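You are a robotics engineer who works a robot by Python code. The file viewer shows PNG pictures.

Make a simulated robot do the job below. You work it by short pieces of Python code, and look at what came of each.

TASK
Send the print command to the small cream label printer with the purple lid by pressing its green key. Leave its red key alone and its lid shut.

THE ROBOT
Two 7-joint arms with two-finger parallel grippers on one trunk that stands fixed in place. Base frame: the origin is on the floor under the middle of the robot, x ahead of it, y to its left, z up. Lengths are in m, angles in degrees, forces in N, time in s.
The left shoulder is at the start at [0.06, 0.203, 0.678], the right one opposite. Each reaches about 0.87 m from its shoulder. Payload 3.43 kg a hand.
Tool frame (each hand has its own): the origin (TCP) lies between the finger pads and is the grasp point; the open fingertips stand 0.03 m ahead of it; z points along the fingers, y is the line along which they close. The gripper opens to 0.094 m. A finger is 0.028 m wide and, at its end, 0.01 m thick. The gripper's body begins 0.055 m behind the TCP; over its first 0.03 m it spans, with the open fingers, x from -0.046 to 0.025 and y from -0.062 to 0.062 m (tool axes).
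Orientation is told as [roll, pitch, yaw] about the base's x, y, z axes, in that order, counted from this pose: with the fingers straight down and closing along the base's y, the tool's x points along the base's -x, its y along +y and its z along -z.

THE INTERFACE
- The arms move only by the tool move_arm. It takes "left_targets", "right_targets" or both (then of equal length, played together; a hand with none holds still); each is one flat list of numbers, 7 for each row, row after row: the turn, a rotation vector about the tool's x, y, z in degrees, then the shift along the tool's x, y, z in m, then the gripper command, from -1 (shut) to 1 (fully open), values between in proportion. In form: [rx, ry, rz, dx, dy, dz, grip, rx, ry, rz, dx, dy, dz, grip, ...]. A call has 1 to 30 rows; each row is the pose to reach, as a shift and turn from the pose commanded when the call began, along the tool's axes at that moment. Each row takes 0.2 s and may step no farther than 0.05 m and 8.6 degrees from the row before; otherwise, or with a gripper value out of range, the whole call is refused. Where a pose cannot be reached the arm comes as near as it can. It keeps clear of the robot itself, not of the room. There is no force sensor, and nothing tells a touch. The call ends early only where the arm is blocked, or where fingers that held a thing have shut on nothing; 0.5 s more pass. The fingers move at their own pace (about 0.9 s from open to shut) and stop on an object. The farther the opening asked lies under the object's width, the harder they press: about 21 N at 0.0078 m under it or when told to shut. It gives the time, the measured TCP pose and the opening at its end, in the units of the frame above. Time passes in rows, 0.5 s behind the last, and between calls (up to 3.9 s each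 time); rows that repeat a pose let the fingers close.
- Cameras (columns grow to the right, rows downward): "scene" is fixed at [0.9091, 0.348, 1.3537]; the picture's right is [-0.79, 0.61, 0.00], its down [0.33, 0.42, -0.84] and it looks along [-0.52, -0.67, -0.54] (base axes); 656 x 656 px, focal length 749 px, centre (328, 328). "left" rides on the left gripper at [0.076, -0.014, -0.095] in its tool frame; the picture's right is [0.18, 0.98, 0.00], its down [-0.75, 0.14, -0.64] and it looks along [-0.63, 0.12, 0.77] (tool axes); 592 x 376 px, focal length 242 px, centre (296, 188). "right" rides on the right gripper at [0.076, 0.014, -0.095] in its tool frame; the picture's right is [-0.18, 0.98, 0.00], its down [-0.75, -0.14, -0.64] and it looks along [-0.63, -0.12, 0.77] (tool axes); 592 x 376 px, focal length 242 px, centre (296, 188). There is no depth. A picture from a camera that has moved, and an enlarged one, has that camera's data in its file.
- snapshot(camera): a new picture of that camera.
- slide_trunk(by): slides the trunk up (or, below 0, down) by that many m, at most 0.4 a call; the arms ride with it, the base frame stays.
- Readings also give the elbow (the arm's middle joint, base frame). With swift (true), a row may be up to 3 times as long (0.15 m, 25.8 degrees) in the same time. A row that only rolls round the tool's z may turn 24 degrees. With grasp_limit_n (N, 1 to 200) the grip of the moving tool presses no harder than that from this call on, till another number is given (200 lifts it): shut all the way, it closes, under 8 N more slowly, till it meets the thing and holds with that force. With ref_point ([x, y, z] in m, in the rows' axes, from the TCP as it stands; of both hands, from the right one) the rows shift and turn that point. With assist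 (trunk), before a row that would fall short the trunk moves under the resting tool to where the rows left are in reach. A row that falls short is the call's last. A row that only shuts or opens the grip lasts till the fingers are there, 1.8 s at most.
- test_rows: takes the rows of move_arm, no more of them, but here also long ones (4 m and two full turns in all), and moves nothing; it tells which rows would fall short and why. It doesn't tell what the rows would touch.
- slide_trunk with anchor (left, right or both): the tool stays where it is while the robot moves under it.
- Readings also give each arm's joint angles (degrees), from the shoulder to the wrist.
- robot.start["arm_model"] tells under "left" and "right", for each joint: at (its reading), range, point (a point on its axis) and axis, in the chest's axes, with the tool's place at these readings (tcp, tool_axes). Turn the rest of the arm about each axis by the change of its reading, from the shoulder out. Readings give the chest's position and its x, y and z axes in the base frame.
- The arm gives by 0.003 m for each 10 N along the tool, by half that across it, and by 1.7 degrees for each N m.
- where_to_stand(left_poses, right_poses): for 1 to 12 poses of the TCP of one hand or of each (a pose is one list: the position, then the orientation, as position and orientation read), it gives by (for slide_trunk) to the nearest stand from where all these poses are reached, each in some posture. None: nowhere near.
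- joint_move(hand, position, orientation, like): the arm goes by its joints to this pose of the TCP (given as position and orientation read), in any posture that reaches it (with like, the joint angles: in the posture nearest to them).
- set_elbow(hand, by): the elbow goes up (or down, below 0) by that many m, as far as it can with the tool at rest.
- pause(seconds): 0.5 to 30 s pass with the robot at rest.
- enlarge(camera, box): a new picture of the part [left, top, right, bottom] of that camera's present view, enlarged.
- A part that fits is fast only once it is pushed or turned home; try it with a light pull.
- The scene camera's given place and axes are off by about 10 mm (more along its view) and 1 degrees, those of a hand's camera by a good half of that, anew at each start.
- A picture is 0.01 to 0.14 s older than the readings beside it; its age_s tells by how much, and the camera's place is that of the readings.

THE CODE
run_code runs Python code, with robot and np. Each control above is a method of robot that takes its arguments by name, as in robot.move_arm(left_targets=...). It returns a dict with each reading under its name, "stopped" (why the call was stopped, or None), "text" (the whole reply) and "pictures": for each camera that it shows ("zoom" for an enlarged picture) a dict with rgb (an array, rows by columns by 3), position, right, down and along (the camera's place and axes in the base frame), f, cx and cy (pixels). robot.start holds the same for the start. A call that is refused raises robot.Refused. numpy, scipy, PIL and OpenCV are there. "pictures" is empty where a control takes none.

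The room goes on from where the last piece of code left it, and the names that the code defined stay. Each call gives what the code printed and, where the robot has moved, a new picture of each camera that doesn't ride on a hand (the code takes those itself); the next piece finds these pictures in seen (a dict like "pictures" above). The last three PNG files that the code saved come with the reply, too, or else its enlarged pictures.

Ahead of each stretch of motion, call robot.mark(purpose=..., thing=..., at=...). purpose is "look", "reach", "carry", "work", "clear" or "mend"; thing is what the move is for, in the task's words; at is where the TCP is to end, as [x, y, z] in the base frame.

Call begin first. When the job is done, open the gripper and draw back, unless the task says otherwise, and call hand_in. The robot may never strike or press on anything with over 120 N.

Request:
begin()

```text
The code runs in /workdir/runs/start0.
clock: 0.0
left_position: [0.313, 0.0078, 0.9816]
left_orientation: [-0.1, 0.0, -0.1]
left_width: 0.0938
left_joint angles: [-77.0, 18.2, -32.9, 63.4, -4.9, 115.2, 42.7]
left_elbow: [0.1076, 0.189, 1.0192]
right_position: [0.2843, -0.2544, 0.9801]
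right_orientation: [0.0, 0.1, 0.1]
right_width: 0.0938
right_joint angles: [49.9, -21.7, 48.0, 78.3, -4.5, 115.2, -5.9]
right_elbow: [0.0148, -0.221, 1.0184]
trunk travel left (down, up): [-0.233, 0.017]
chest position: [0.0009, -0.0006, 0.6776]
chest axes: [[1.0, 0.0, -0.0012], [0.0, 1.0, 0.0005], [0.0012, -0.0005, 1.0]]
at 0 s; pictures: scene
```

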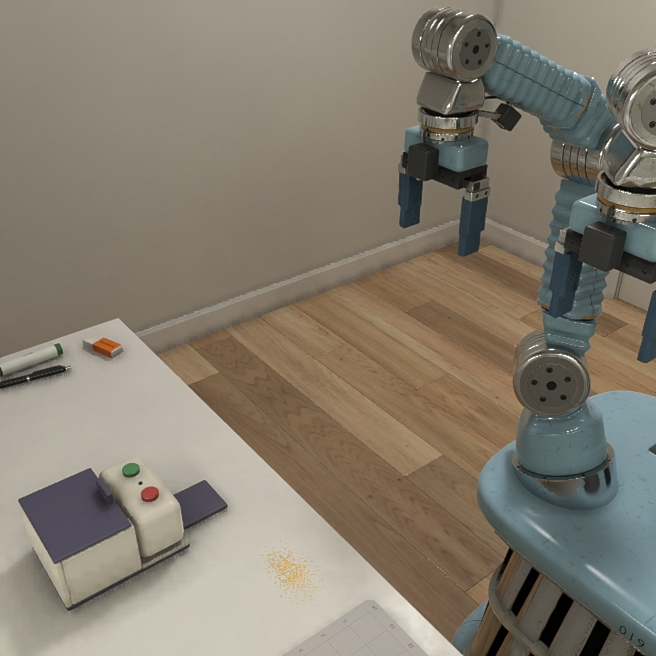

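```python
from PIL import Image
print({k:v for k,v in robot.start.items() if k not in('pictures','text')})
def cam(p): return {k:v for k,v in p.items() if k!='rgb'}
s0=robot.start['pictures']['scene'];print(cam(s0))
z=robot.enlarge(camera='scene',box=[10,420,240,650]);z0=z['pictures']['zoom'];print(cam(z0))
Image.fromarray(z0['rgb']).save('z.png')
l0=robot.snapshot(camera='left')['pictures']['left'];r0=robot.snapshot(camera='right')['pictures']['right']
print(cam(l0),cam(r0))
Image.fromarray(l0['rgb']).save('l.png');Image.fromarray(r0['rgb']).save('r.png')
```

```text
{'stopped': None, 'clock': 0.0, 'left_position': [0.313, 0.0078, 0.9816], 'left_orientation': [-0.1, 0.0, -0.1], 'left_width': 0.0938, 'left_joint angles': [-77.0, 18.2, -32.9, 63.4, -4.9, 115.2, 42.7], 'left_elbow': [0.1076, 0.189, 1.0192], 'right_position': [0.2843, -0.2544, 0.9801], 'right_orientation': [0.0, 0.1, 0.1], 'right_width': 0.0938, 'right_joint angles': [49.9, -21.7, 48.0, 78.3, -4.5, 115.2, -5.9], 'right_elbow': [0.0148, -0.221, 1.0184], 'trunk travel left (down, up)': [-0.233, 0.017], 'chest position': [0.0009, -0.0006, 0.6776], 'chest axes': [[1.0, 0.0, -0.0012], [0.0, 1.0, 0.0005], [0.0012, -0.0005, 1.0]], 'arm_model': {'left': {'at': [-77.02, 18.21, -32.87, 63.38, -4.92, 115.16, 42.72], 'range': [[-129.0, 129.0], [-84.0, 118.0], [-147.0, 147.0], [2.0, 147.0], [-164.0, 164.0], [-115.0, 115.0], [-172.0, 172.0]], 'point': [[0.0594, 0.1476, -0.151], [0.0592, 0.2032, 0.001], [0.0663, 0.2073, 0.1037], [0.1088, 0.1912, 0.3424], [0.1668, 0.1419, 0.4187], [0.3098, 0.0099, 0.5109], [0.31, 0.0098, 0.4409]], 'axis': [[-0.0011, 0.3434, 0.9392], [0.9745, 0.211, -0.076], [-0.0691, -0.0402, -0.9968], [0.7027, 0.7073, -0.0772], [-0.664, 0.613, -0.4283], [0.6782, 0.7349, 0.0003], [-0.0027, 0.0021, 1.0]],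 'slides': [False, False, False, False, False, False, False], 'tcp': [0.3103, 0.0095, 0.3059], 'tool_axes': [[-1.0, -0.0003, -0.0027], [-0.0003, 1.0, -0.002], [0.0027, -0.0021, -1.0]]}, 'right': {'at': [49.94, -21.66, 47.97, 78.26, -4.53, 115.16, -5.89], 'range': [[-129.0, 129.0], [-84.0, 118.0], [-147.0, 147.0], [2.0, 147.0], [-164.0, 164.0], [-115.0, 115.0], [-172.0, 172.0]], 'point': [[0.0594, -0.147, -0.1508], [0.0592, -0.2024, 0.0012], [0.0346, -0.2079, 0.1011], [0.0127, -0.2236, 0.3426], [0.0882, -0.2342, 0.4187], [0.2821, -0.254, 0.5106], [0.2821, -0.2541, 0.4406]], 'axis': [[0.0011, 0.3424, -0.9396], [0.7651, 0.6047, 0.2212], [-0.2386, -0.0529, 0.9697], [0.068, 0.9952, 0.071], [0.8999, -0.0919, 0.4263], [0.1019, 0.9948, -0.0005], [0.0012, -0.0006, -1.0]], 'slides': [False, False, False, False, False, False, False], 'tcp': [0.2823, -0.2541, 0.3056], 'tool_axes': [[-1.0, -0.0007, -0.0012], [-0.0007, 1.0, -0.0006], [0.0012, -0.0006, -1.0]]}}}
{'position': array([0.9091, 0.348 , 1.3537]), 'right': array([-0.7896,  0.6136,  0.    ]), 'down': array([ 0.3285,  0.4227, -0.8446]), 'along': array([-0.5183, -0.6669, -0.5354]), 'f': 749.2, 'cx': 328.0, 'cy': 328.0, 'age_s': 0.019}
{'position': array([0.9091, 0.348 , 1.3537]), 'right': array([-0.7896,  0.6136,  0.    ]), 'down': array([ 0.3285,  0.4227, -0.8446]), 'along': array([-0.5183, -0.6669, -0.5354]), 'f': 2136.9, 'cx': 907.0, 'cy': -262.4, 'age_s': 0.019}
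{'position': array([ 0.2366, -0.0048,  1.076 ]), 'right': array([-0.1852,  0.9827,  0.    ]), 'down': array([0.7539, 0.1421, 0.6415]), 'along': array([ 0.6303,  0.1188, -0.7671]), 'f': 242.2, 'cx': 296.0, 'cy': 188.0, 'age_s': 0.052} {'position': array([ 0.2074, -0.2419,  1.075 ]), 'right': array([ 0.1827,  0.9831, -0.0016]), 'down': array([ 0.7547, -0.1392,  0.6411]), 'along': array([ 0.6301, -0.1184, -0.7675]), 'f': 242.2, 'cx': 296.0, 'cy': 188.0, 'age_s': 0.031}
at 0 s; pictures: z.png, l.png, r.png
```

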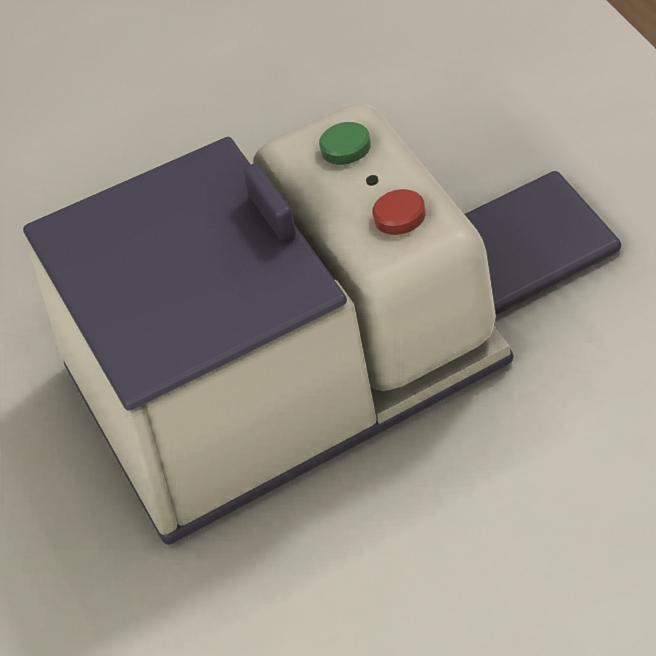

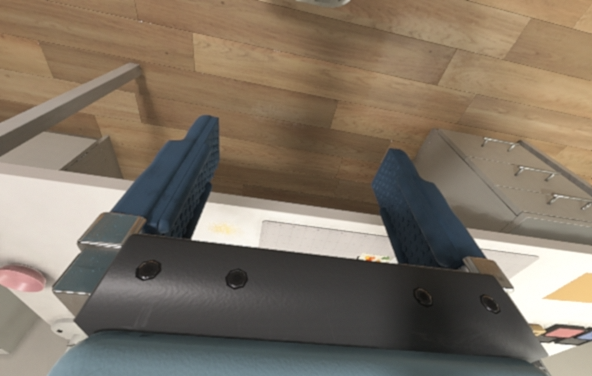

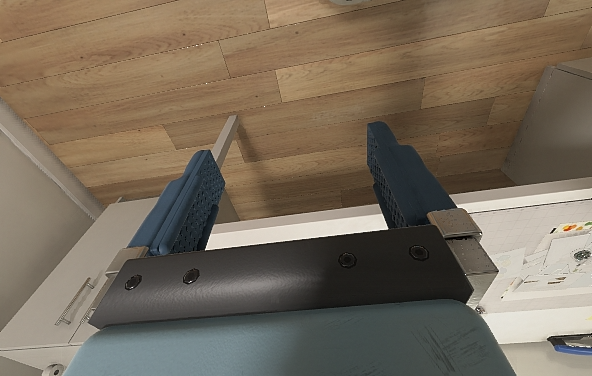

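```python
def ray(p,u,v):
    d=np.array(p['along'])+np.array(p['right'])*(u-p['cx'])/p['f']+np.array(p['down'])*(v-p['cy'])/p['f']
    return np.array(p['position']),d/np.linalg.norm(d)
def tri(*rs):
    A=np.zeros((3,3));b=np.zeros(3)
    for o,d in rs:
        M=np.eye(3)-np.outer(d,d);A+=M;b+=M@o
    x=np.linalg.solve(A,b)
    return x,[float(np.linalg.norm(np.cross(x-o,d))) for o,d in rs]
def onz(p,u,v,z):
    o,d=ray(p,u,v);return o+d*(z-o[2])/d[2]
def proj(p,x):
    q=np.array(x)-p['position'];w=q@p['along']
    return np.array([p['cx']+p['f']*(q@p['right'])/w,p['cy']+p['f']*(q@p['down'])/w])
np.set_printoptions(precision=4,suppress=True)
print(tri(ray(s0,290,571),ray(l0,222,229)))
print(tri(ray(s0,372,599),ray(l0,262,220)))
a=robot.enlarge(camera='left',box=[180,180,320,270])['pictures']['zoom']
b=robot.enlarge(camera='scene',box=[240,476,420,656])['pictures']['zoom']
c=robot.enlarge(camera='scene',box=[85,435,195,545])['pictures']['zoom']
for n,p in zip('abc',(a,b,c)):
    Image.fromarray(p['rgb']).save(n+'.png');print(cam(p))
```

```text
(array([ 0.6327, -0.0764,  0.7517]), [0.006116775960044627, 0.006116775960044632])
(array([0.5911, 0.0001, 0.7525]), [0.005713095441164496, 0.005713095441164491])
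{'position': array([ 0.2366, -0.0048,  1.076 ]), 'right': array([-0.1852,  0.9827,  0.    ]), 'down': array([0.7539, 0.1421, 0.6415]), 'along': array([ 0.6303,  0.1188, -0.7671]), 'f': 1011.7, 'cx': 488.2, 'cy': 33.4, 'age_s': 0.052}
{'position': array([0.9091, 0.348 , 1.3537]), 'right': array([-0.7896,  0.6136,  0.    ]), 'down': array([ 0.3285,  0.4227, -0.8446]), 'along': array([-0.5183, -0.6669, -0.5354]), 'f': 2730.4, 'cx': 320.7, 'cy': -539.4, 'age_s': 0.019}
{'position': array([0.9091, 0.348 , 1.3537]), 'right': array([-0.7896,  0.6136,  0.    ]), 'down': array([ 0.3285,  0.4227, -0.8446]), 'along': array([-0.5183, -0.6669, -0.5354]), 'f': 4468.0, 'cx': 1449.2, 'cy': -638.1, 'age_s': 0.019}
at 0 s; pictures: a.png, b.png, c.png
```

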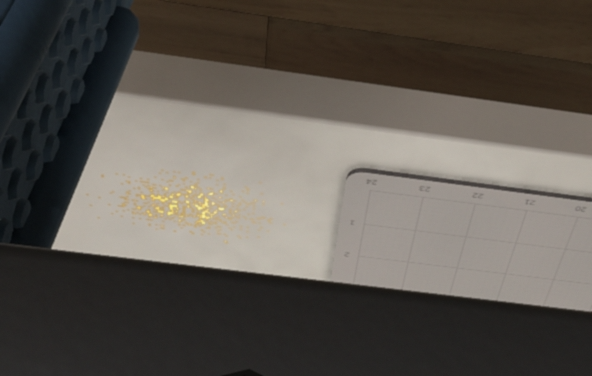

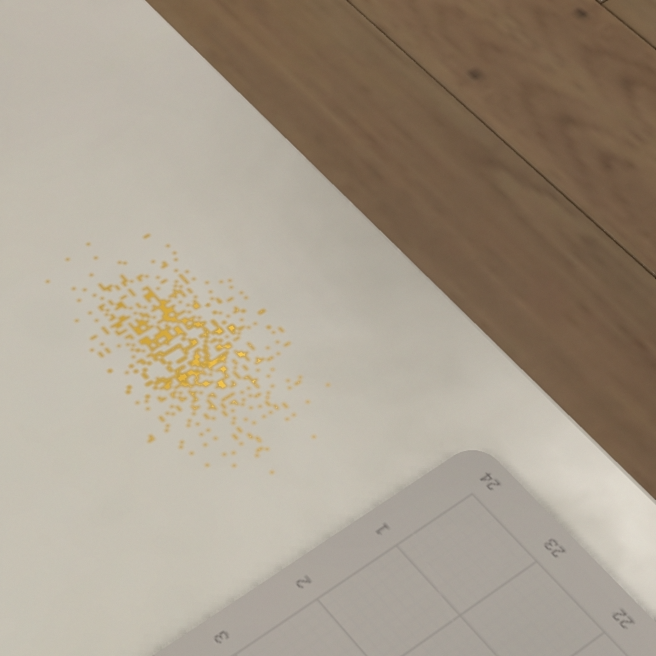

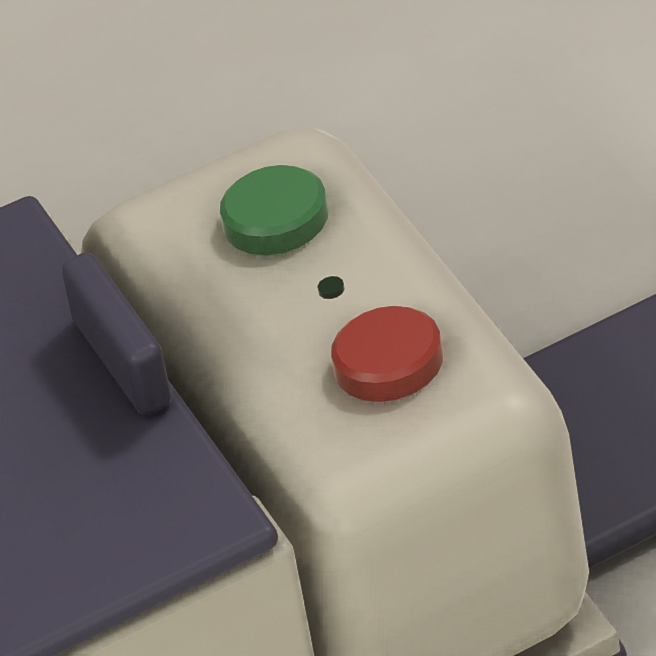

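```python
print(tri(ray(b,472,494),ray(a,370,191)))
zt=0.75
B=onz(z0,168,544,zt);print('base corner',B, onz(z0,513,361,zt), onz(z0,621,250,zt))
for h in (0.07,0.08,0.09,0.1,0.11):
    print(h,proj(z0,B+[0,0,h]), 'green',onz(c,273,202,zt+h),'red',onz(c,386,344,zt+h))
    print('   lid',[onz(z0,u,v,zt+h) for u,v in ((128,404),(346,296),(230,138),(24,229))])
```

```text
(array([0.6034, 0.0119, 0.7551]), [0.004707045788450064, 0.004707045788450212])
base corner [ 0.8234 -0.1606  0.75  ] [ 0.6953 -0.1591  0.75  ] [ 0.636  -0.1819  0.75  ]
0.07 [126.7556 400.4134] green [ 0.7179 -0.2278  0.82  ] red [ 0.718  -0.1849  0.82  ]
   lid [array([ 0.8236, -0.159 ,  0.82  ]), array([ 0.7502, -0.1585,  0.82  ]), array([ 0.7501, -0.2537,  0.82  ]), array([ 0.8239, -0.2542,  0.82  ])]
0.08 [120.4643 378.5769] green [ 0.7215 -0.217   0.83  ] red [ 0.7216 -0.1749  0.83  ]
   lid [array([ 0.8252, -0.1495,  0.83  ]), array([ 0.7531, -0.149 ,  0.83  ]), array([ 0.7531, -0.2425,  0.83  ]), array([ 0.8255, -0.2429,  0.83  ])]
0.09 [114.0708 356.3853] green [ 0.7251 -0.2062  0.84  ] red [ 0.7251 -0.165   0.84  ]
   lid [array([ 0.8268, -0.14  ,  0.84  ]), array([ 0.7561, -0.1395,  0.84  ]), array([ 0.7561, -0.2312,  0.84  ]), array([ 0.8271, -0.2316,  0.84  ])]
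0.1 [107.5724 333.83  ] green [ 0.7287 -0.1954  0.85  ] red [ 0.7287 -0.155   0.85  ]
   lid [array([ 0.8284, -0.1305,  0.85  ]), array([ 0.7591, -0.13  ,  0.85  ]), array([ 0.7591, -0.2199,  0.85  ]), array([ 0.8287, -0.2203,  0.85  ])]
0.11 [100.9667 310.902 ] green [ 0.7323 -0.1846  0.86  ] red [ 0.7323 -0.145   0.86  ]
   lid [array([ 0.83 , -0.121,  0.86 ]), array([ 0.7621, -0.1205,  0.86  ]), array([ 0.7621, -0.2086,  0.86  ]), array([ 0.8303, -0.209 ,  0.86  ])]
at 0 s; pictures: none, as the robot has not moved
```

```python
from scipy.spatial.transform import Rotation as Ro
R0=np.diag([-1.,1,-1])
def Rof(o): return Ro.from_euler('xyz',o,degrees=True).as_matrix()@R0
def rows(p0,Ra,poses):
    out=[]
    for p,R,g in poses:
        out+=list(Ro.from_matrix(Ra.T@R).as_rotvec(degrees=True))+list(Ra.T@(np.array(p)-p0))+[g]
    return [float(x) for x in out]
P0=np.array(robot.start['right_position']);Ra=Rof(robot.start['right_orientation'])
for th in (15,25,30,35,40):
    R=Rof([0,-th,0]);tip=np.array([0.72,-0.228,0.815])
    p=tip-R@[0.008,0,0.03]
    r=robot.test_rows(right_targets=rows(P0,Ra,[(p+[0,0,0.06],R,-1),(p,R,-1)]))
    print(th,R[:,2],p,r['text'])
g=robot.enlarge(camera='scene',box=[385,150,505,270])['pictures']['zoom'];Image.fromarray(g['rgb']).save('g.png');print(cam(g))
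for sy in(-1,1):
    for sx in(-1,1):
        print(sx,sy,proj(g,P0+Ra@[sx*0.014,sy*0.047,0.03]),proj(g,P0+Ra@[sx*0.014,sy*0.057,0.03]),proj(r0,P0+Ra@[sx*0.014,sy*0.047,0.03]))
h=robot.enlarge(camera='right',box=[130,90,460,280])['pictures']['zoom'];Image.fromarray(h['rgb']).save('h.png');print(cam(h))
```

```text
15 [ 0.2588  0.     -0.9659] [ 0.72  -0.228  0.846] right hand would fall short: row 1, 2 (row 1: joint 6 at its end (1 is at the shoulder); short by 0.144 m and 4.0 degrees; no clear posture reaches the last pose from here; it does with the tool turned by [0.0, -30.0, 0.0] degrees about the base axes; with assist the robot looks for a place from which the rows are in reach)
25 [ 0.4226  0.     -0.9063] [ 0.7146 -0.228   0.8456] right hand would fall short: row 1, 2 (row 1: the arm is stretched; short by 0.083 m and 5.0 degrees; no clear posture reaches the last pose from here; it does with the tool turned by [0.0, -15.0, 0.0] degrees about the base axes; with assist the robot looks for a place from which the rows are in reach)
30 [ 0.5    0.    -0.866] [ 0.7119 -0.228   0.845 ] right hand would fall short: row 1 (row 1: the arm is stretched; short by 0.044 m and 3.0 degrees; another posture of the arm reaches the last pose; with assist the robot looks for a place from which the rows are in reach)
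35 [ 0.5736  0.     -0.8192] [ 0.7093 -0.228   0.8442] every row is in reach
40 [ 0.6428  0.     -0.766 ] [ 0.7068 -0.228   0.8431] every row is in reach
{'position': array([0.9091, 0.348 , 1.3537]), 'right': array([-0.7896,  0.6136,  0.    ]), 'down': array([ 0.3285,  0.4227, -0.8446]), 'along': array([-0.5183, -0.6669, -0.5354]), 'f': 4095.7, 'cx': -311.6, 'cy': 973.1, 'age_s': 0.019}
-1 -1 [ 43.8302 403.8346] [ 15.4931 389.9536] [233.0257 183.1846]
1 -1 [130.8156 373.5762] [102.3084 360.1036] [216.4433 146.7466]
-1 1 [330.6277 544.3227] [363.4953 560.423 ] [378.4606 161.3484]
1 1 [419.0098 509.7773] [451.9998 525.3684] [380.0355 118.8541]
{'position': array([ 0.2074, -0.2419,  1.075 ]), 'right': array([ 0.1827,  0.9831, -0.0016]), 'down': array([ 0.7547, -0.1392,  0.6411]), 'along': array([ 0.6301, -0.1184, -0.7675]), 'f': 434.4, 'cx': 297.8, 'cy': 193.4, 'age_s': 0.031}
at 0 s; pictures: scene, g.png, h.png
```

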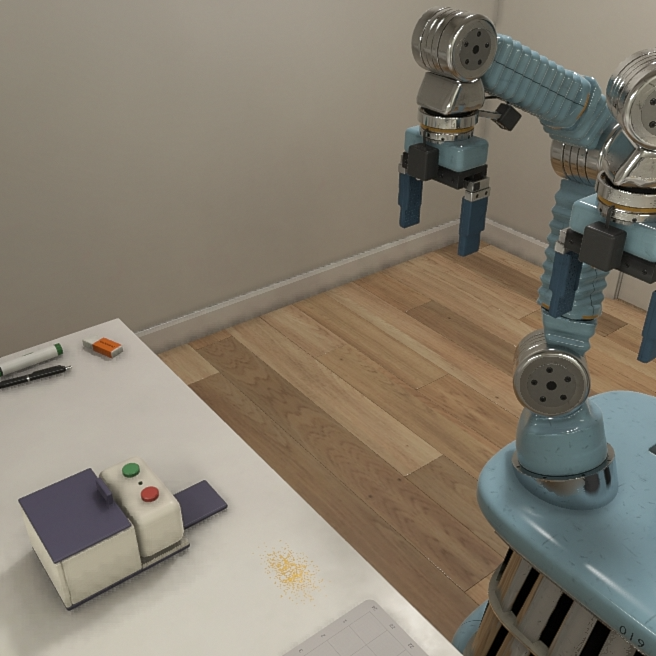

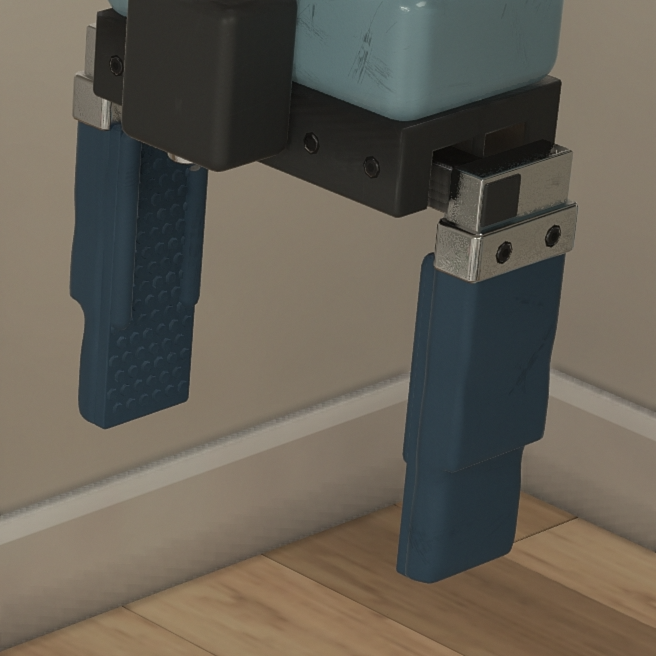

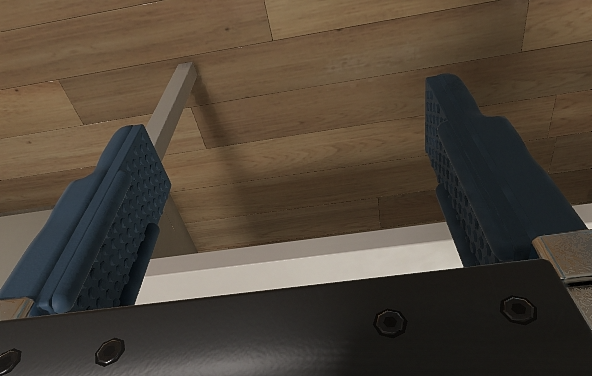

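```python
g2=robot.enlarge(camera='scene',box=[536,250,656,370])['pictures']['zoom'];Image.fromarray(g2['rgb']).save('g2.png');print(cam(g2))
h2=robot.enlarge(camera='left',box=[170,90,430,255])['pictures']['zoom'];Image.fromarray(h2['rgb']).save('h2.png');print(cam(h2))
PL=np.array(robot.start['left_position']);RL=Rof(robot.start['left_orientation'])
for sy in(-1,1):
    for sx in(-1,1):
        print(sx,sy,proj(g2,PL+RL@[sx*0.014,sy*0.047,0.03]),proj(h2,PL+RL@[sx*0.014,sy*0.047,0.03]))
```

```text
{'position': array([0.9091, 0.348 , 1.3537]), 'right': array([-0.7896,  0.6136,  0.    ]), 'down': array([ 0.3285,  0.4227, -0.8446]), 'along': array([-0.5183, -0.6669, -0.5354]), 'f': 4095.7, 'cx': -1137.1, 'cy': 426.4, 'age_s': 0.019}
{'position': array([ 0.2366, -0.0048,  1.076 ]), 'right': array([-0.1852,  0.9827,  0.    ]), 'down': array([0.7539, 0.1421, 0.6415]), 'along': array([ 0.6303,  0.1188, -0.7671]), 'f': 551.4, 'cx': 286.9, 'cy': 223.3, 'age_s': 0.052}
-1 -1 [ 36.0329 345.0189] [ 98.6036 161.6901]
1 -1 [129.3382 298.9161] [95.2623 64.2377]
-1 1 [470.0094 567.3452] [431.1004 212.3038]
1 1 [562.7165 512.8397] [469.3526 128.966 ]
at 0 s; pictures: g2.png, h2.png
```

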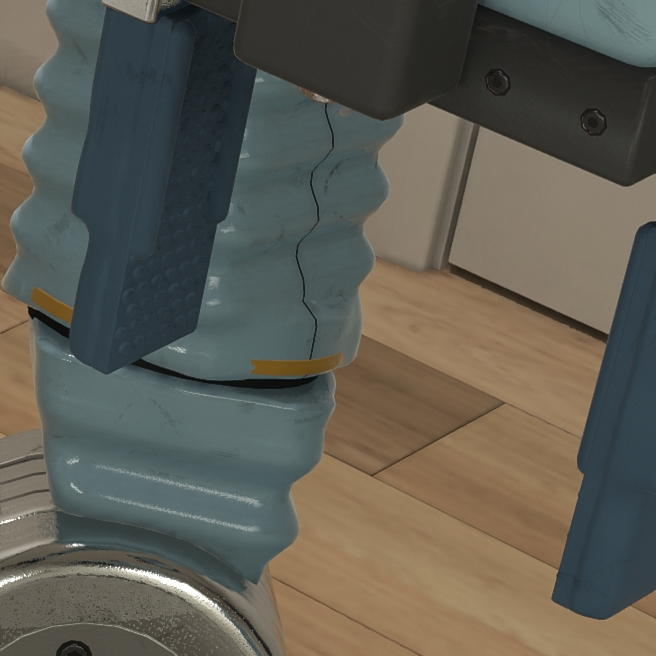

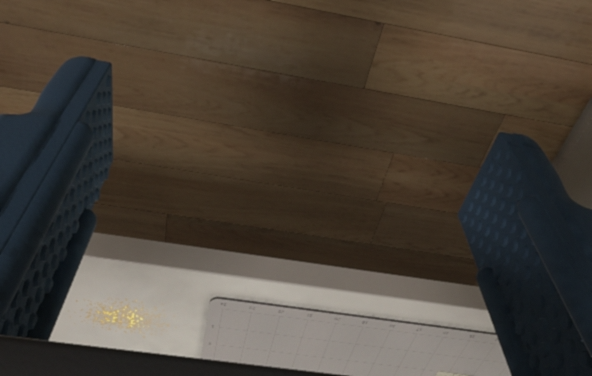

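```python
from scipy.optimize import least_squares
def corr(p,e):
    M=np.array([p['right'],p['down'],p['along']]).T
    M2=M@Ro.from_rotvec(e[3:6]).as_matrix()
    q=dict(p);q['position']=np.array(p['position'])+M@e[:3];q['right'],q['down'],q['along']=M2.T
    return q
def tipc(P,R,sx,sy,w=0.0938): return P+R@[sx*0.0138,sy*w/2,0.03]
known=[(0,g,tipc(P0,Ra,-1,-1),(105,429)),(0,g,tipc(P0,Ra,1,-1),(188,400)),(0,g,tipc(P0,Ra,-1,1),(397,572)),
(0,g2,tipc(PL,RL,-1,-1),(107,374)),(0,g2,tipc(PL,RL,1,-1),(196,329)),(0,g2,tipc(PL,RL,-1,1),(552,600)),
(1,h2,tipc(PL,RL,-1,-1),(112,160)),(1,h2,tipc(PL,RL,1,-1),(111,62)),(1,h2,tipc(PL,RL,-1,1),(459,214)),(1,h2,tipc(PL,RL,1,1),(499,132)),
(2,h,tipc(P0,Ra,-1,-1),(171,187)),(2,h,tipc(P0,Ra,1,-1),(144,125)),(2,h,tipc(P0,Ra,-1,1),(426,150)),(2,h,tipc(P0,Ra,1,1),(426,77))]
free={'mat':[(0,b,(472,494)),(1,a,(370,191))],'mat2':[(0,b,(466,612)),(1,a,(416,229))],'dust':[(0,b,(188,348)),(1,a,(181,205))]}
def fit():
    names=list(free)
    x0=np.r_[np.zeros(18),np.concatenate([tri(*[ray(p,*uv) for _,p,uv in free[n]])[0] for n in names])]
    sig=np.r_[[.007,.007,.015],[.012]*3,([.004,.004,.008]+[.007]*3)*2]
    def res(x):
        r=list(x[:18]/sig)
        for i,p,X,uv in known:
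            s=p['f']*(0.001 if i==0 else 0.0004)/np.linalg.norm(X-p['position'])
            r+=list((proj(corr(p,x[6*i:6*i+6]),X)-uv)/s)
        for k,n in enumerate(names):
            for i,p,uv in free[n]:
                r+=list((proj(corr(p,x[6*i:6*i+6]),x[18+3*k:21+3*k])-uv)/(6 if n=='dust' else 2))
        return np.array(r)
    o=least_squares(res,x0,x_scale=0.01)
    sd=np.sqrt(np.diag(np.linalg.inv(o.jac.T@o.jac)))
    print('cost',o.cost,'maxres',np.abs(o.fun).max());print(o.x[:18].reshape(3,6))
    pts={n:o.x[18+3*k:21+3*k] for k,n in enumerate(names)}
    for k,n in enumerate(names):print(n,pts[n],sd[18+3*k:21+3*k])
    return o.x[:18].reshape(3,6),pts
E,pts=fit()
zt=pts['mat'][2]-0.002
B=onz(corr(z0,E[0]),168,544,zt)
for hh in (0.064,0.068,0.072):
    print(hh,proj(corr(z0,E[0]),B+[0,0,hh]),onz(corr(c,E[0]),273,202,zt+hh),onz(corr(c,E[0]),386,344,zt+hh))
```

```text
cost 10.253769802227344 maxres 1.464483614769544
[[-0.0045 -0.0034  0.0026  0.0035 -0.0097  0.0017]
 [-0.0054 -0.0011  0.0063 -0.0007 -0.001  -0.0035]
 [ 0.005  -0.0009 -0.0037  0.0015  0.0036 -0.0018]]
mat [0.6062 0.0026 0.7544] [0.0022 0.0017 0.0024]
mat2 [0.6295 0.0279 0.7544] [0.0023 0.0017 0.0025]
dust [ 0.6359 -0.0835  0.7511] [0.0027 0.0028 0.0035]
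0.064 [129.5178 413.3181] [ 0.7219 -0.2481  0.8164] [ 0.7218 -0.2043  0.8164]
0.068 [126.975  404.7108] [ 0.7233 -0.2437  0.8204] [ 0.7232 -0.2002  0.8204]
0.072 [124.4161 396.049 ] [ 0.7247 -0.2394  0.8244] [ 0.7246 -0.1961  0.8244]
at 0 s; pictures: none, as the robot has not moved
```

```python
EDGE=np.array([0.0135,0,0.0295])
def path(pa,Rs,pb,Rb,n,ga,gb):
    w=np.minimum(np.minimum(np.arange(n)+0.6,n-np.arange(n)-0.5)/3,1);s=np.cumsum(w)/w.sum()
    rv=Ro.from_matrix(Rs.T@Rb).as_rotvec()
    return [(pa+(pb-pa)*t,Rs@Ro.from_rotvec(rv*t).as_matrix(),ga+(gb-ga)*min(1,t*1.4)) for t in s]
for th in (36,38,40,42):
    Rp=Rof([0,-th,0]);ph=np.array([0.722,-0.241,0.862])-Rp@EDGE
    ps=path(P0,Ra,ph,Rp,14,1,-1)
    print(th,ph,robot.test_rows(right_targets=rows(P0,Ra,ps+[(ph+[0.008,0,-0.02],Rp,-1),(ph+[0.008,0,-0.05],Rp,-1)]))['text'])
```

```text
36 [ 0.7156 -0.241   0.8938] every row is in reach
38 [ 0.7145 -0.241   0.8936] every row is in reach
40 [ 0.7134 -0.241   0.8933] every row is in reach
42 [ 0.7123 -0.241   0.893 ] every row is in reach
at 0 s; pictures: scene
```

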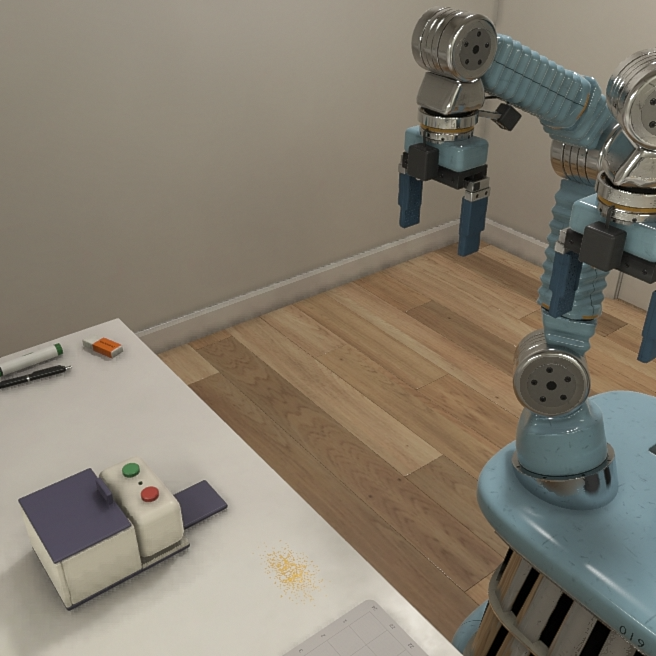

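```python
Rp=Rof([0,-38,0]);ph=np.array([0.722,-0.241,0.862])-Rp@EDGE
robot.mark(purpose='reach',thing='green key of the label printer',at=[float(x) for x in ph])
r=robot.move_arm(right_targets=rows(P0,Ra,path(P0,Ra,ph,Rp,14,1,-1)));print(r['text'])
r1r=robot.snapshot(camera='right');r1=r1r['pictures']['right'];Image.fromarray(r1['rgb']).save('r1.png');print(cam(r1))
c1=robot.enlarge(camera='scene',box=[50,370,210,530])['pictures']['zoom'];Image.fromarray(c1['rgb']).save('c1.png')
h1=robot.enlarge(camera='right',box=[190,30,410,170])['pictures']['zoom'];Image.fromarray(h1['rgb']).save('h1.png')
```

```text
clock: 3.9
left_position: [0.3129, 0.0078, 0.982]
left_orientation: [0.0, 0.0, -0.1]
left_width: 0.0938
left_joint angles: [-77.1, 18.2, -32.8, 63.2, -5.0, 115.4, 42.8]
left_elbow: [0.1089, 0.1926, 1.0183]
right_position: [0.715, -0.2423, 0.897]
right_orientation: [0.2, -37.9, -0.2]
right_width: 0.0
right_joint angles: [6.6, 45.0, 57.9, 34.1, -70.6, 81.9, 13.4]
right_elbow: [0.318, -0.2776, 0.8935]
right joints allow a turn about the tool's z of: [160.0, -180.0]
trunk travel left (down, up): [-0.233, 0.017]
chest position: [0.0021, -0.0015, 0.6766]
chest axes: [[1.0, 0.0, -0.0023], [0.0, 1.0, 0.0006], [0.0023, -0.0006, 1.0]]
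{'position': array([ 0.5958, -0.2255,  0.9257]), 'right': array([0.1459, 0.9827, 0.1144]), 'down': array([ 0.2006, -0.1426,  0.9693]), 'along': array([ 0.9687, -0.1185, -0.2179]), 'f': 242.2, 'cx': 296.0, 'cy': 188.0, 'age_s': 0.019}
at 4 s; pictures: scene, r1.png, c1.png, h1.png
```

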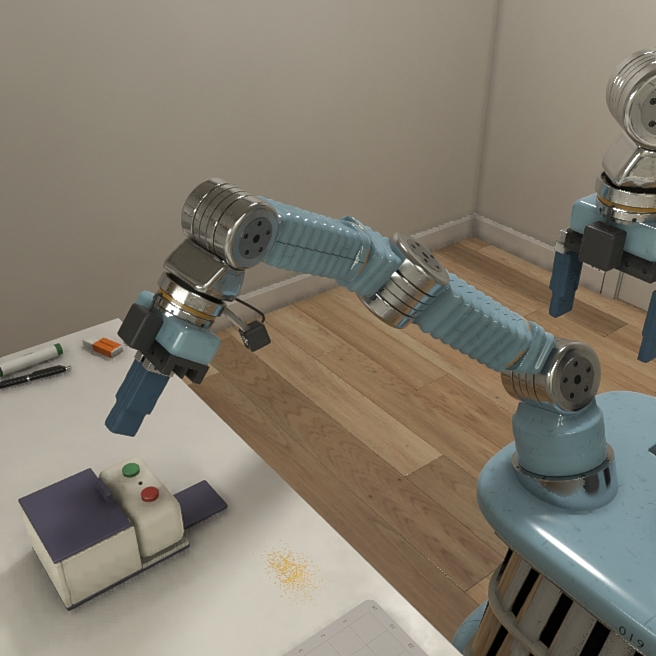

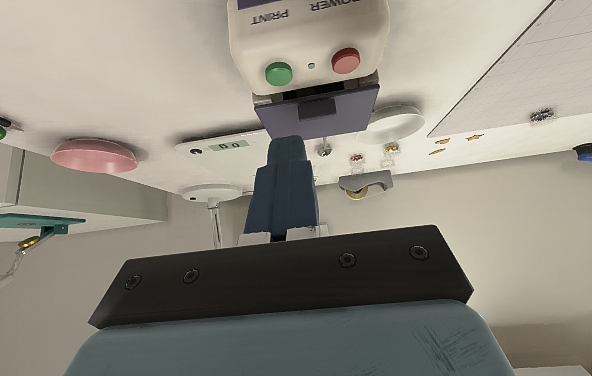

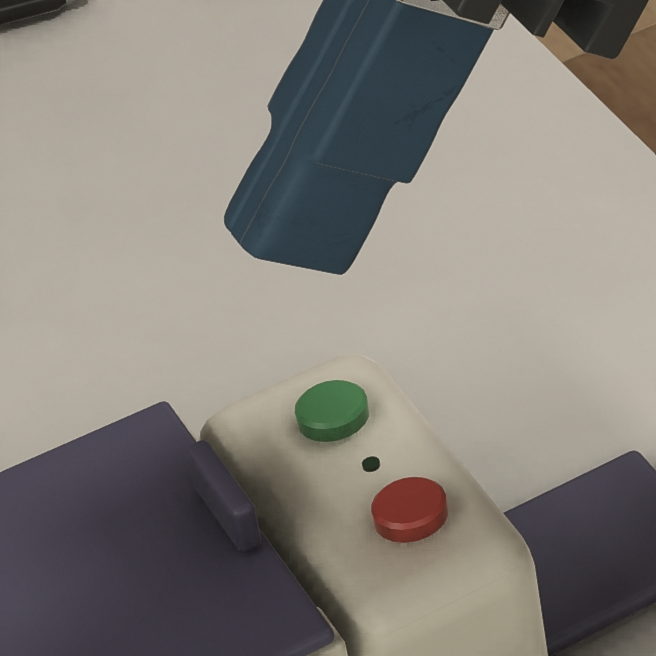

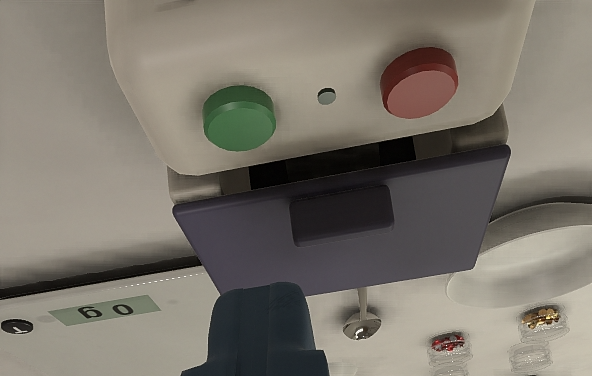

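```python
print(r1r['text'])
P1=np.array(r['right_position']);R1=Rof(r['right_orientation'])
free['green']=[(0,c,(273,201)),(2,h1,(240,127))]
free['red']=[(0,c,(386,343)),(2,h1,(420,92))]
free['led']=[(0,c,(331,285)),(2,h1,(327,98))]
free['lidR']=[(0,c,(33,197)),(2,h1,(173,208))]
free['lidL']=[(0,c,(277,536)),(2,h1,(510,148))]
E,pts=fit()
print('edge now',P1+R1@EDGE)
for sy in(-0.01,0,0.01):
    print(sy,proj(corr(h1,E[2]),P1+R1@[0.0138,sy,0.03]),proj(corr(c1,E[0]),P1+R1@[0.0138,sy,0.03]),proj(corr(c1,E[0]),P1+R1@[-0.0138,sy,0.03]))
print('handle',tri(ray(corr(c,E[0]),91,256),ray(corr(h1,E[2]),295,240)))
h1b=robot.enlarge(camera='right',box=[215,0,405,120])['pictures']['zoom'];Image.fromarray(h1b['rgb'][::-1,::-1]).save('h1b.png')
```

```text
taken
cost 14.640301702148477 maxres 2.0008041770328635
[[-0.014  -0.0012 -0.0012  0.0042  0.0001 -0.0047]
 [-0.0058 -0.001   0.0063  0.0003  0.0016 -0.0032]
 [ 0.0051 -0.0009 -0.004   0.0007  0.0035 -0.003 ]]
mat [0.6079 0.0036 0.7521] [0.0014 0.0013 0.0022]
mat2 [0.6314 0.0289 0.7521] [0.0015 0.0013 0.0024]
dust [ 0.6376 -0.0828  0.7487] [0.0021 0.0024 0.0034]
green [ 0.7271 -0.2384  0.8223] [0.0013 0.0005 0.001 ]
red [ 0.7271 -0.1956  0.8223] [0.0013 0.0005 0.0009]
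led [ 0.7271 -0.217   0.819 ] [0.0013 0.0005 0.001 ]
lidR [ 0.759  -0.2657  0.8207] [0.0013 0.0006 0.0011]
lidL [ 0.7594 -0.1689  0.8203] [0.0014 0.0007 0.0009]
edge now [ 0.7225 -0.2422  0.8654]
-0.01 [193.331 293.494] [300.6123 237.7182] [206.0796 218.3709]
0 [237.6537 286.1802] [318.0503 258.5438] [223.1348 239.596 ]
0.01 [282.6951 278.7479] [335.8019 279.7438] [240.5053 261.2134]
handle (array([ 0.7614, -0.2309,  0.8352]), [0.00030744854085572597, 0.00030744854085578235])
at 4 s; pictures: h1b.png
```

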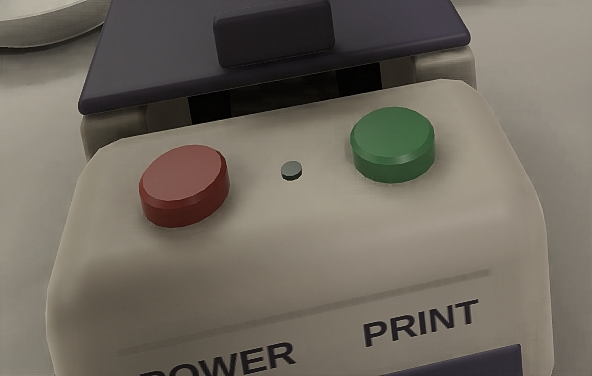

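```python
h3=robot.enlarge(camera='right',box=[190,30,410,170])['pictures']['zoom'];Image.fromarray(h3['rgb']).save('h3.png')
print(cam(h1));print(cam(h3))
h4=robot.enlarge(camera='right',box=[215,55,375,157])['pictures']['zoom'];Image.fromarray(h4['rgb']).save('h4.png');print(cam(h4))
c3=robot.enlarge(camera='scene',box=[75,400,185,510])['pictures']['zoom'];Image.fromarray(c3['rgb']).save('c3.png')
for p,P,R in((r0,P0,Ra),(h1,P1,R1),(h3,P1,R1),(l0,PL,RL)):
    print(R.T@(p['position']-P),R.T@p['right'],R.T@p['along'])
```

```text
{'position': array([ 0.5958, -0.2255,  0.9257]), 'right': array([0.1459, 0.9827, 0.1144]), 'down': array([ 0.2006, -0.1426,  0.9693]), 'along': array([ 0.9687, -0.1185, -0.2179]), 'f': 650.4, 'cx': 285.3, 'cy': 424.3, 'age_s': 0.019}
{'position': array([ 0.5958, -0.2255,  0.9257]), 'right': array([0.1459, 0.9827, 0.1144]), 'down': array([ 0.2006, -0.1426,  0.9693]), 'along': array([ 0.9687, -0.1185, -0.2179]), 'f': 650.4, 'cx': 285.3, 'cy': 424.3, 'age_s': 0.019}
{'position': array([ 0.5958, -0.2255,  0.9257]), 'right': array([0.1459, 0.9827, 0.1144]), 'down': array([ 0.2006, -0.1426,  0.9693]), 'along': array([ 0.9687, -0.1185, -0.2179]), 'f': 892.7, 'cx': 299.7, 'cy': 490.3, 'age_s': 0.019}
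[ 0.077   0.0126 -0.0948] [-0.1844  0.9828  0.0013] [-0.6312 -0.1195  0.7664]
[ 0.0765  0.0167 -0.0958] [-0.1827  0.9832  0.0007] [-0.6309 -0.1178  0.7668]
[ 0.0765  0.0167 -0.0958] [-0.1827  0.9832  0.0007] [-0.6309 -0.1178  0.7668]
[ 0.0764 -0.0129 -0.0944] [ 0.1869  0.9824 -0.0017] [-0.6301  0.1212  0.7669]
at 4 s; pictures: h3.png, h4.png, c3.png
```

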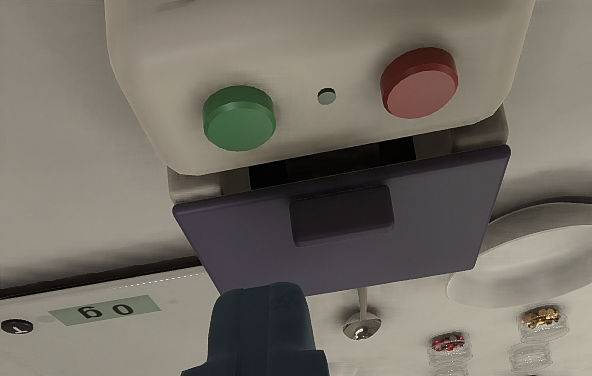

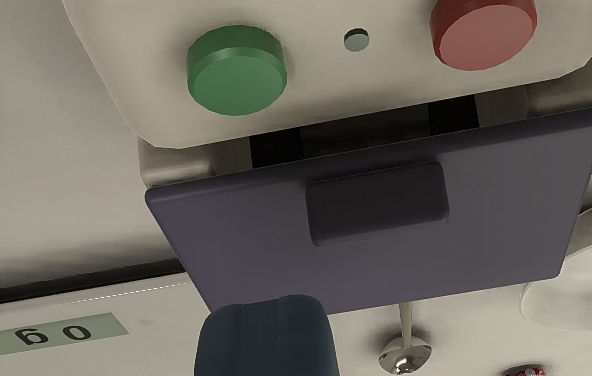

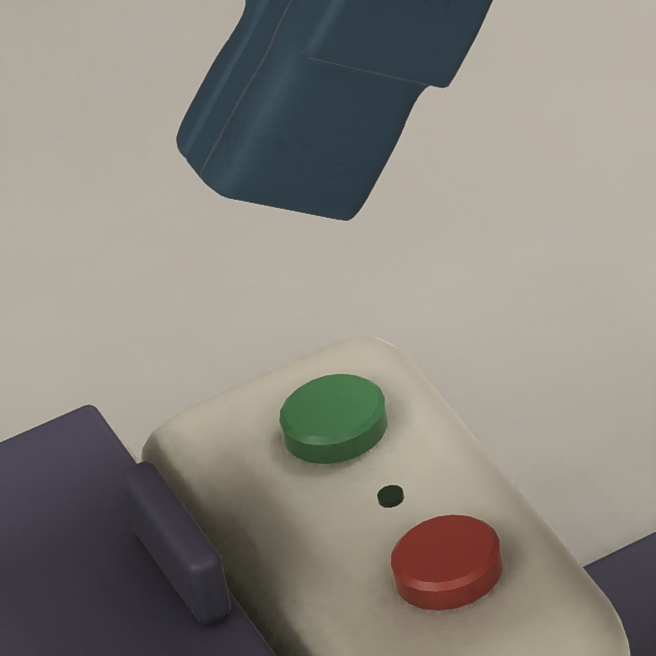

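```python
def tcp_from(p,R,sy): return np.array(p['position'])-R@[0.076,sy*0.014,-0.095]
P0c=tcp_from(r0,Ra,1);PLc=tcp_from(l0,RL,-1);P1c=tcp_from(h1,R1,1)
print(P0c,PLc,P1c)
known=[(0,g,tipc(P0c,Ra,-1,-1),(105,429)),(0,g,tipc(P0c,Ra,1,-1),(188,400)),(0,g,tipc(P0c,Ra,-1,1),(397,572)),
(0,g2,tipc(PLc,RL,-1,-1),(107,374)),(0,g2,tipc(PLc,RL,1,-1),(196,329)),(0,g2,tipc(PLc,RL,-1,1),(552,600)),
(1,h2,tipc(PLc,RL,-1,-1),(112,160)),(1,h2,tipc(PLc,RL,1,-1),(111,62)),(1,h2,tipc(PLc,RL,-1,1),(459,214)),(1,h2,tipc(PLc,RL,1,1),(499,132)),
(2,h,tipc(P0c,Ra,-1,-1),(171,187)),(2,h,tipc(P0c,Ra,1,-1),(144,125)),(2,h,tipc(P0c,Ra,-1,1),(426,150)),(2,h,tipc(P0c,Ra,1,1),(426,77)),
(0,c3,tipc(P1c,R1,-1,0),(200,178)),(2,h4,tipc(P1c,R1,1,0),(260,302))]
E,pts=fit()
e1=P1c+R1@[0.0138,0,0.03];print('edge',e1,'to key',pts['green']-e1)
print('key height', (253-238)/4468*0.81/np.cos(np.radians(41)), 'base of key', tri(ray(corr(c,E[0]),275,218),ray(corr(h4,E[2]),236,56)))
```

```text
[ 0.2833 -0.2558  0.9799] [0.3126 0.0089 0.981 ] [ 0.7141 -0.2396  0.8974]
cost 15.887657711548423 maxres 1.665277526883638
[[-0.0117  0.0003 -0.0049  0.0058 -0.0031 -0.0033]
 [-0.0045 -0.0015  0.0067 -0.0001  0.0005 -0.0033]
 [ 0.0037 -0.0019 -0.0042 -0.0007  0.0024 -0.0037]]
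mat [0.6085 0.0043 0.751 ] [0.0012 0.0013 0.0021]
mat2 [0.6321 0.0298 0.7509] [0.0013 0.0013 0.0022]
dust [ 0.6384 -0.0824  0.7476] [0.002  0.0024 0.0033]
green [ 0.728  -0.2401  0.8205] [0.0007 0.0005 0.0007]
red [ 0.728  -0.1969  0.8205] [0.0007 0.0005 0.0006]
led [ 0.728  -0.2185  0.8172] [0.0007 0.0005 0.0007]
lidR [ 0.7602 -0.2677  0.819 ] [0.0008 0.0006 0.0008]
lidL [ 0.7604 -0.17    0.8186] [0.0008 0.0006 0.0007]
edge [ 0.7216 -0.2395  0.8652] to key [ 0.0063 -0.0006 -0.0447]
key height 0.0036031575356284817 base of key (array([ 0.7278, -0.2402,  0.8159]), [0.0005884505998636846, 0.0005884505998635365])
at 4 s; pictures: none, as the robot has not moved
```

```python
offs=[(0.0015,-0.0002,-0.007),(0.004,-0.0004,-0.019),(0.0056,-0.0006,-0.031),(0.0058,-0.0006,-0.040),(0.0058,-0.0006,-0.045),(0.0058,-0.0006,-0.0485),(0.0058,-0.0006,-0.0507)]
robot.mark(purpose='work',thing='green key of the label printer',at=[float(x) for x in P1c+offs[-1]])
r2=robot.move_arm(right_targets=rows(P1c,Rp,[(P1c+o,Rp,-1) for o in offs]));print(r2['text'])
h5=robot.enlarge(camera='right',box=[215,80,405,200])['pictures']['zoom'];Image.fromarray(h5['rgb']).save('h5.png');print(tcp_from(h5,Rp,1))
c5=robot.enlarge(camera='scene',box=[85,435,195,545])['pictures']['zoom'];Image.fromarray(c5['rgb']).save('c5.png')
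r5=robot.snapshot(camera='right')['pictures']['right'];Image.fromarray(r5['rgb']).save('r5.png')
```

```text
clock: 5.5
left_position: [0.3125, 0.0077, 0.9821]
left_orientation: [0.0, 0.0, -0.1]
left_width: 0.0938
left_joint angles: [-77.2, 18.1, -32.8, 63.4, -5.0, 115.2, 42.9]
left_elbow: [0.1059, 0.1906, 1.0184]
right_position: [0.7192, -0.2434, 0.8502]
right_orientation: [0.0, -38.3, -0.2]
right_width: 0.0
right_joint angles: [16.4, 43.9, 61.2, 50.2, -71.2, 74.4, 21.2]
right_elbow: [0.3081, -0.3228, 0.8871]
right joints allow a turn about the tool's z of: [150.0, -190.0]
trunk travel left (down, up): [-0.233, 0.017]
chest position: [0.0003, -0.0011, 0.6772]
chest axes: [[1.0, -0.0001, -0.0017], [0.0001, 1.0, 0.0007], [0.0017, -0.0007, 1.0]]
[ 0.7187 -0.2436  0.8497]
at 6 s; pictures: scene, h5.png, c5.png, r5.png
```

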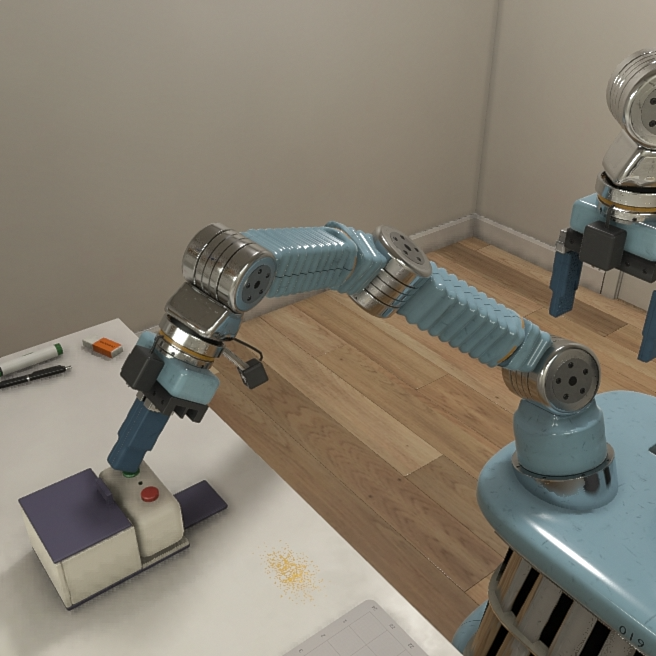

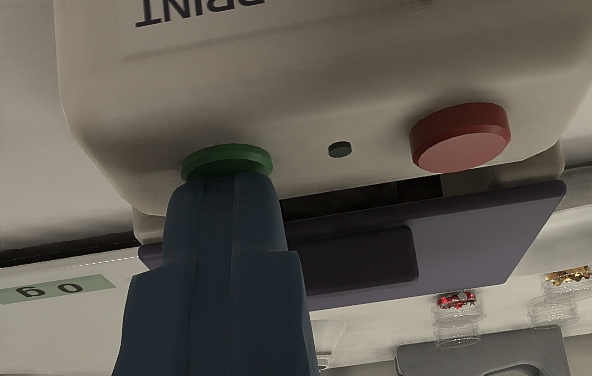

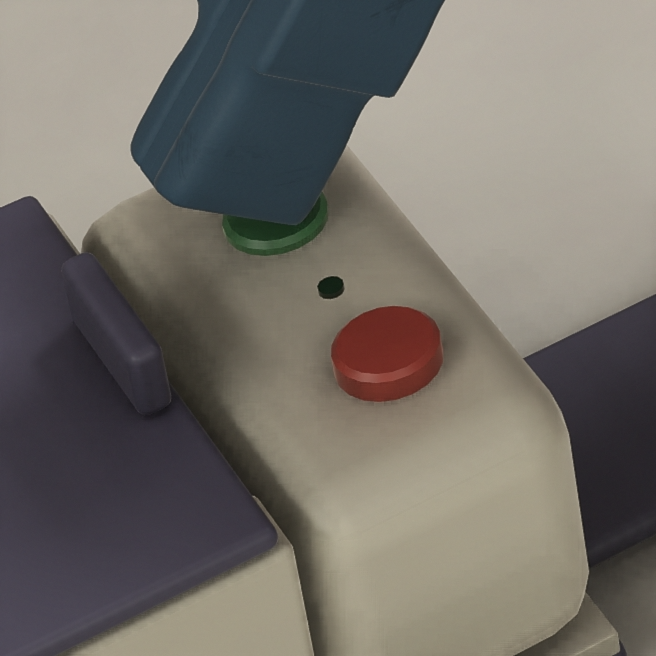

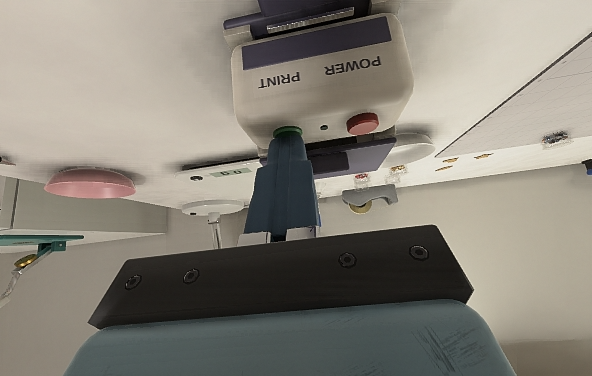

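```python
A=Image.fromarray(c['rgb']).crop((205,150,355,300)).resize((600,600),Image.BICUBIC)
Bm=Image.fromarray(c5['rgb']).crop((205,150,355,300)).resize((600,600),Image.BICUBIC)
W=Image.new('RGB',(1200,600));W.paste(A,(0,0));W.paste(Bm,(600,0));W.save('cmp.png')
for v in range(222,258): print(v,c['rgb'][v,268:276].mean(0).round(),c5['rgb'][v,269:277].mean(0).round())
cc=corr(c,E[0]);print(proj(cc,pts['green']),proj(cc,pts['green']-[0,0,0.003]))
h6=robot.enlarge(camera='right',box=[215,0,405,120])['pictures']['zoom'];Image.fromarray(h6['rgb'][::-1,::-1]).save('h6.png')
```

```text
222 [ 77. 124.  79.] [36. 50. 43.]
223 [ 77. 124.  79.] [25. 42. 29.]
224 [ 77. 124.  80.] [24. 43. 27.]
225 [ 77. 124.  79.] [25. 44. 28.]
226 [ 78. 122.  79.] [25. 45. 27.]
227 [ 73. 115.  74.] [24. 45. 26.]
228 [ 75. 114.  75.] [25. 46. 27.]
229 [ 76. 115.  76.] [25. 47. 28.]
230 [ 76. 115.  76.] [26. 48. 29.]
231 [ 77. 116.  76.] [27. 48. 29.]
232 [ 77. 116.  77.] [27. 48. 29.]
233 [ 78. 117.  78.] [27. 48. 29.]
234 [ 81. 118.  80.] [27. 48. 29.]
235 [ 68. 102.  66.] [27. 48. 29.]
236 [54. 84. 51.] [28. 50. 30.]
237 [54. 82. 51.] [29. 52. 31.]
238 [58. 85. 54.] [30. 53. 31.]
239 [55. 82. 52.] [34. 58. 34.]
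240 [56. 83. 52.] [60. 84. 60.]
241 [55. 82. 51.] [65. 89. 64.]
242 [55. 82. 51.] [65. 88. 63.]
243 [55. 82. 52.] [62. 86. 61.]
244 [54. 80. 51.] [65. 89. 63.]
245 [54. 79. 50.] [64. 88. 62.]
246 [54. 80. 51.] [63. 87. 61.]
247 [54. 79. 51.] [66. 90. 64.]
248 [52. 77. 49.] [58. 82. 56.]
249 [51. 76. 48.] [46. 70. 44.]
250 [52. 76. 49.] [49. 73. 46.]
251 [52. 76. 49.] [46. 70. 44.]
252 [50. 73. 46.] [46. 69. 43.]
253 [55. 74. 50.] [47. 68. 43.]
254 [69. 80. 59.] [56. 69. 47.]
255 [92. 95. 78.] [92. 96. 79.]
256 [104. 102.  86.] [103. 102.  87.]
257 [106. 102.  87.] [102.  99.  85.]
[273.1509 201.1449] [275.5376 214.0363]
at 6 s; pictures: cmp.png, h6.png
```

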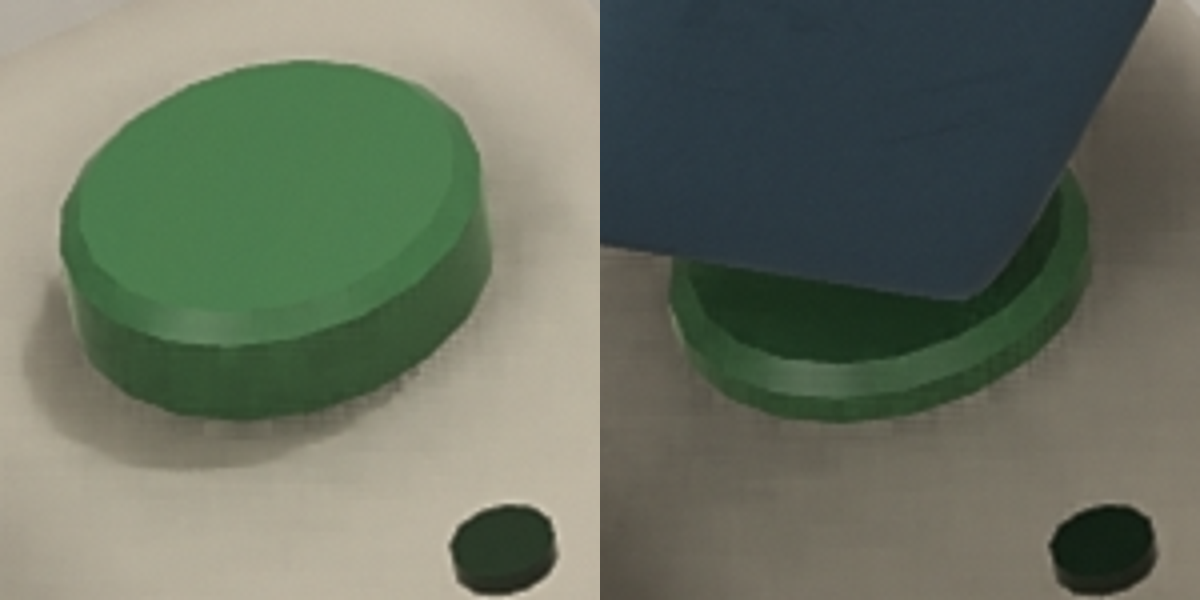

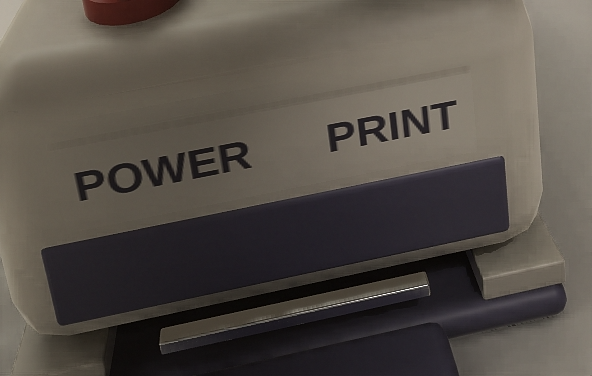

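```python
P2=P1c+offs[-1]
robot.mark(purpose='work',thing='green key of the label printer',at=[float(x) for x in P2+[0,0,-0.002]])
r3=robot.move_arm(right_targets=rows(P2,Rp,[(P2+[0,0,-0.002],Rp,-1)]));print(r3['stopped'],r3['right_position'],r3['right_orientation'])
c6=robot.enlarge(camera='scene',box=[85,435,195,545])['pictures']['zoom'];Image.fromarray(c6['rgb']).save('c6.png')
for v in range(236,258): print(v,c5['rgb'][v,269:277].mean(0).round(),c6['rgb'][v,269:277].mean(0).round())
```

```text
None [0.719, -0.2434, 0.85] [0.0, -38.4, -0.2]
236 [28. 50. 30.] [28. 50. 30.]
237 [29. 52. 31.] [30. 52. 31.]
238 [30. 53. 31.] [29. 52. 31.]
239 [34. 58. 34.] [33. 57. 34.]
240 [60. 84. 60.] [59. 83. 58.]
241 [65. 89. 64.] [65. 89. 64.]
242 [65. 88. 63.] [64. 89. 63.]
243 [62. 86. 61.] [62. 86. 61.]
244 [65. 89. 63.] [64. 89. 63.]
245 [64. 88. 62.] [64. 88. 63.]
246 [63. 87. 61.] [63. 87. 62.]
247 [66. 90. 64.] [65. 89. 64.]
248 [58. 82. 56.] [58. 82. 57.]
249 [46. 70. 44.] [45. 68. 43.]
250 [49. 73. 46.] [45. 69. 43.]
251 [46. 70. 44.] [47. 71. 44.]
252 [46. 69. 43.] [47. 70. 44.]
253 [47. 68. 43.] [47. 68. 43.]
254 [56. 69. 47.] [57. 71. 49.]
255 [92. 96. 79.] [88. 93. 76.]
256 [103. 102.  87.] [103. 102.  88.]
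257 [102.  99.  85.] [102.  99.  86.]
at 6 s; pictures: scene, c6.png
```

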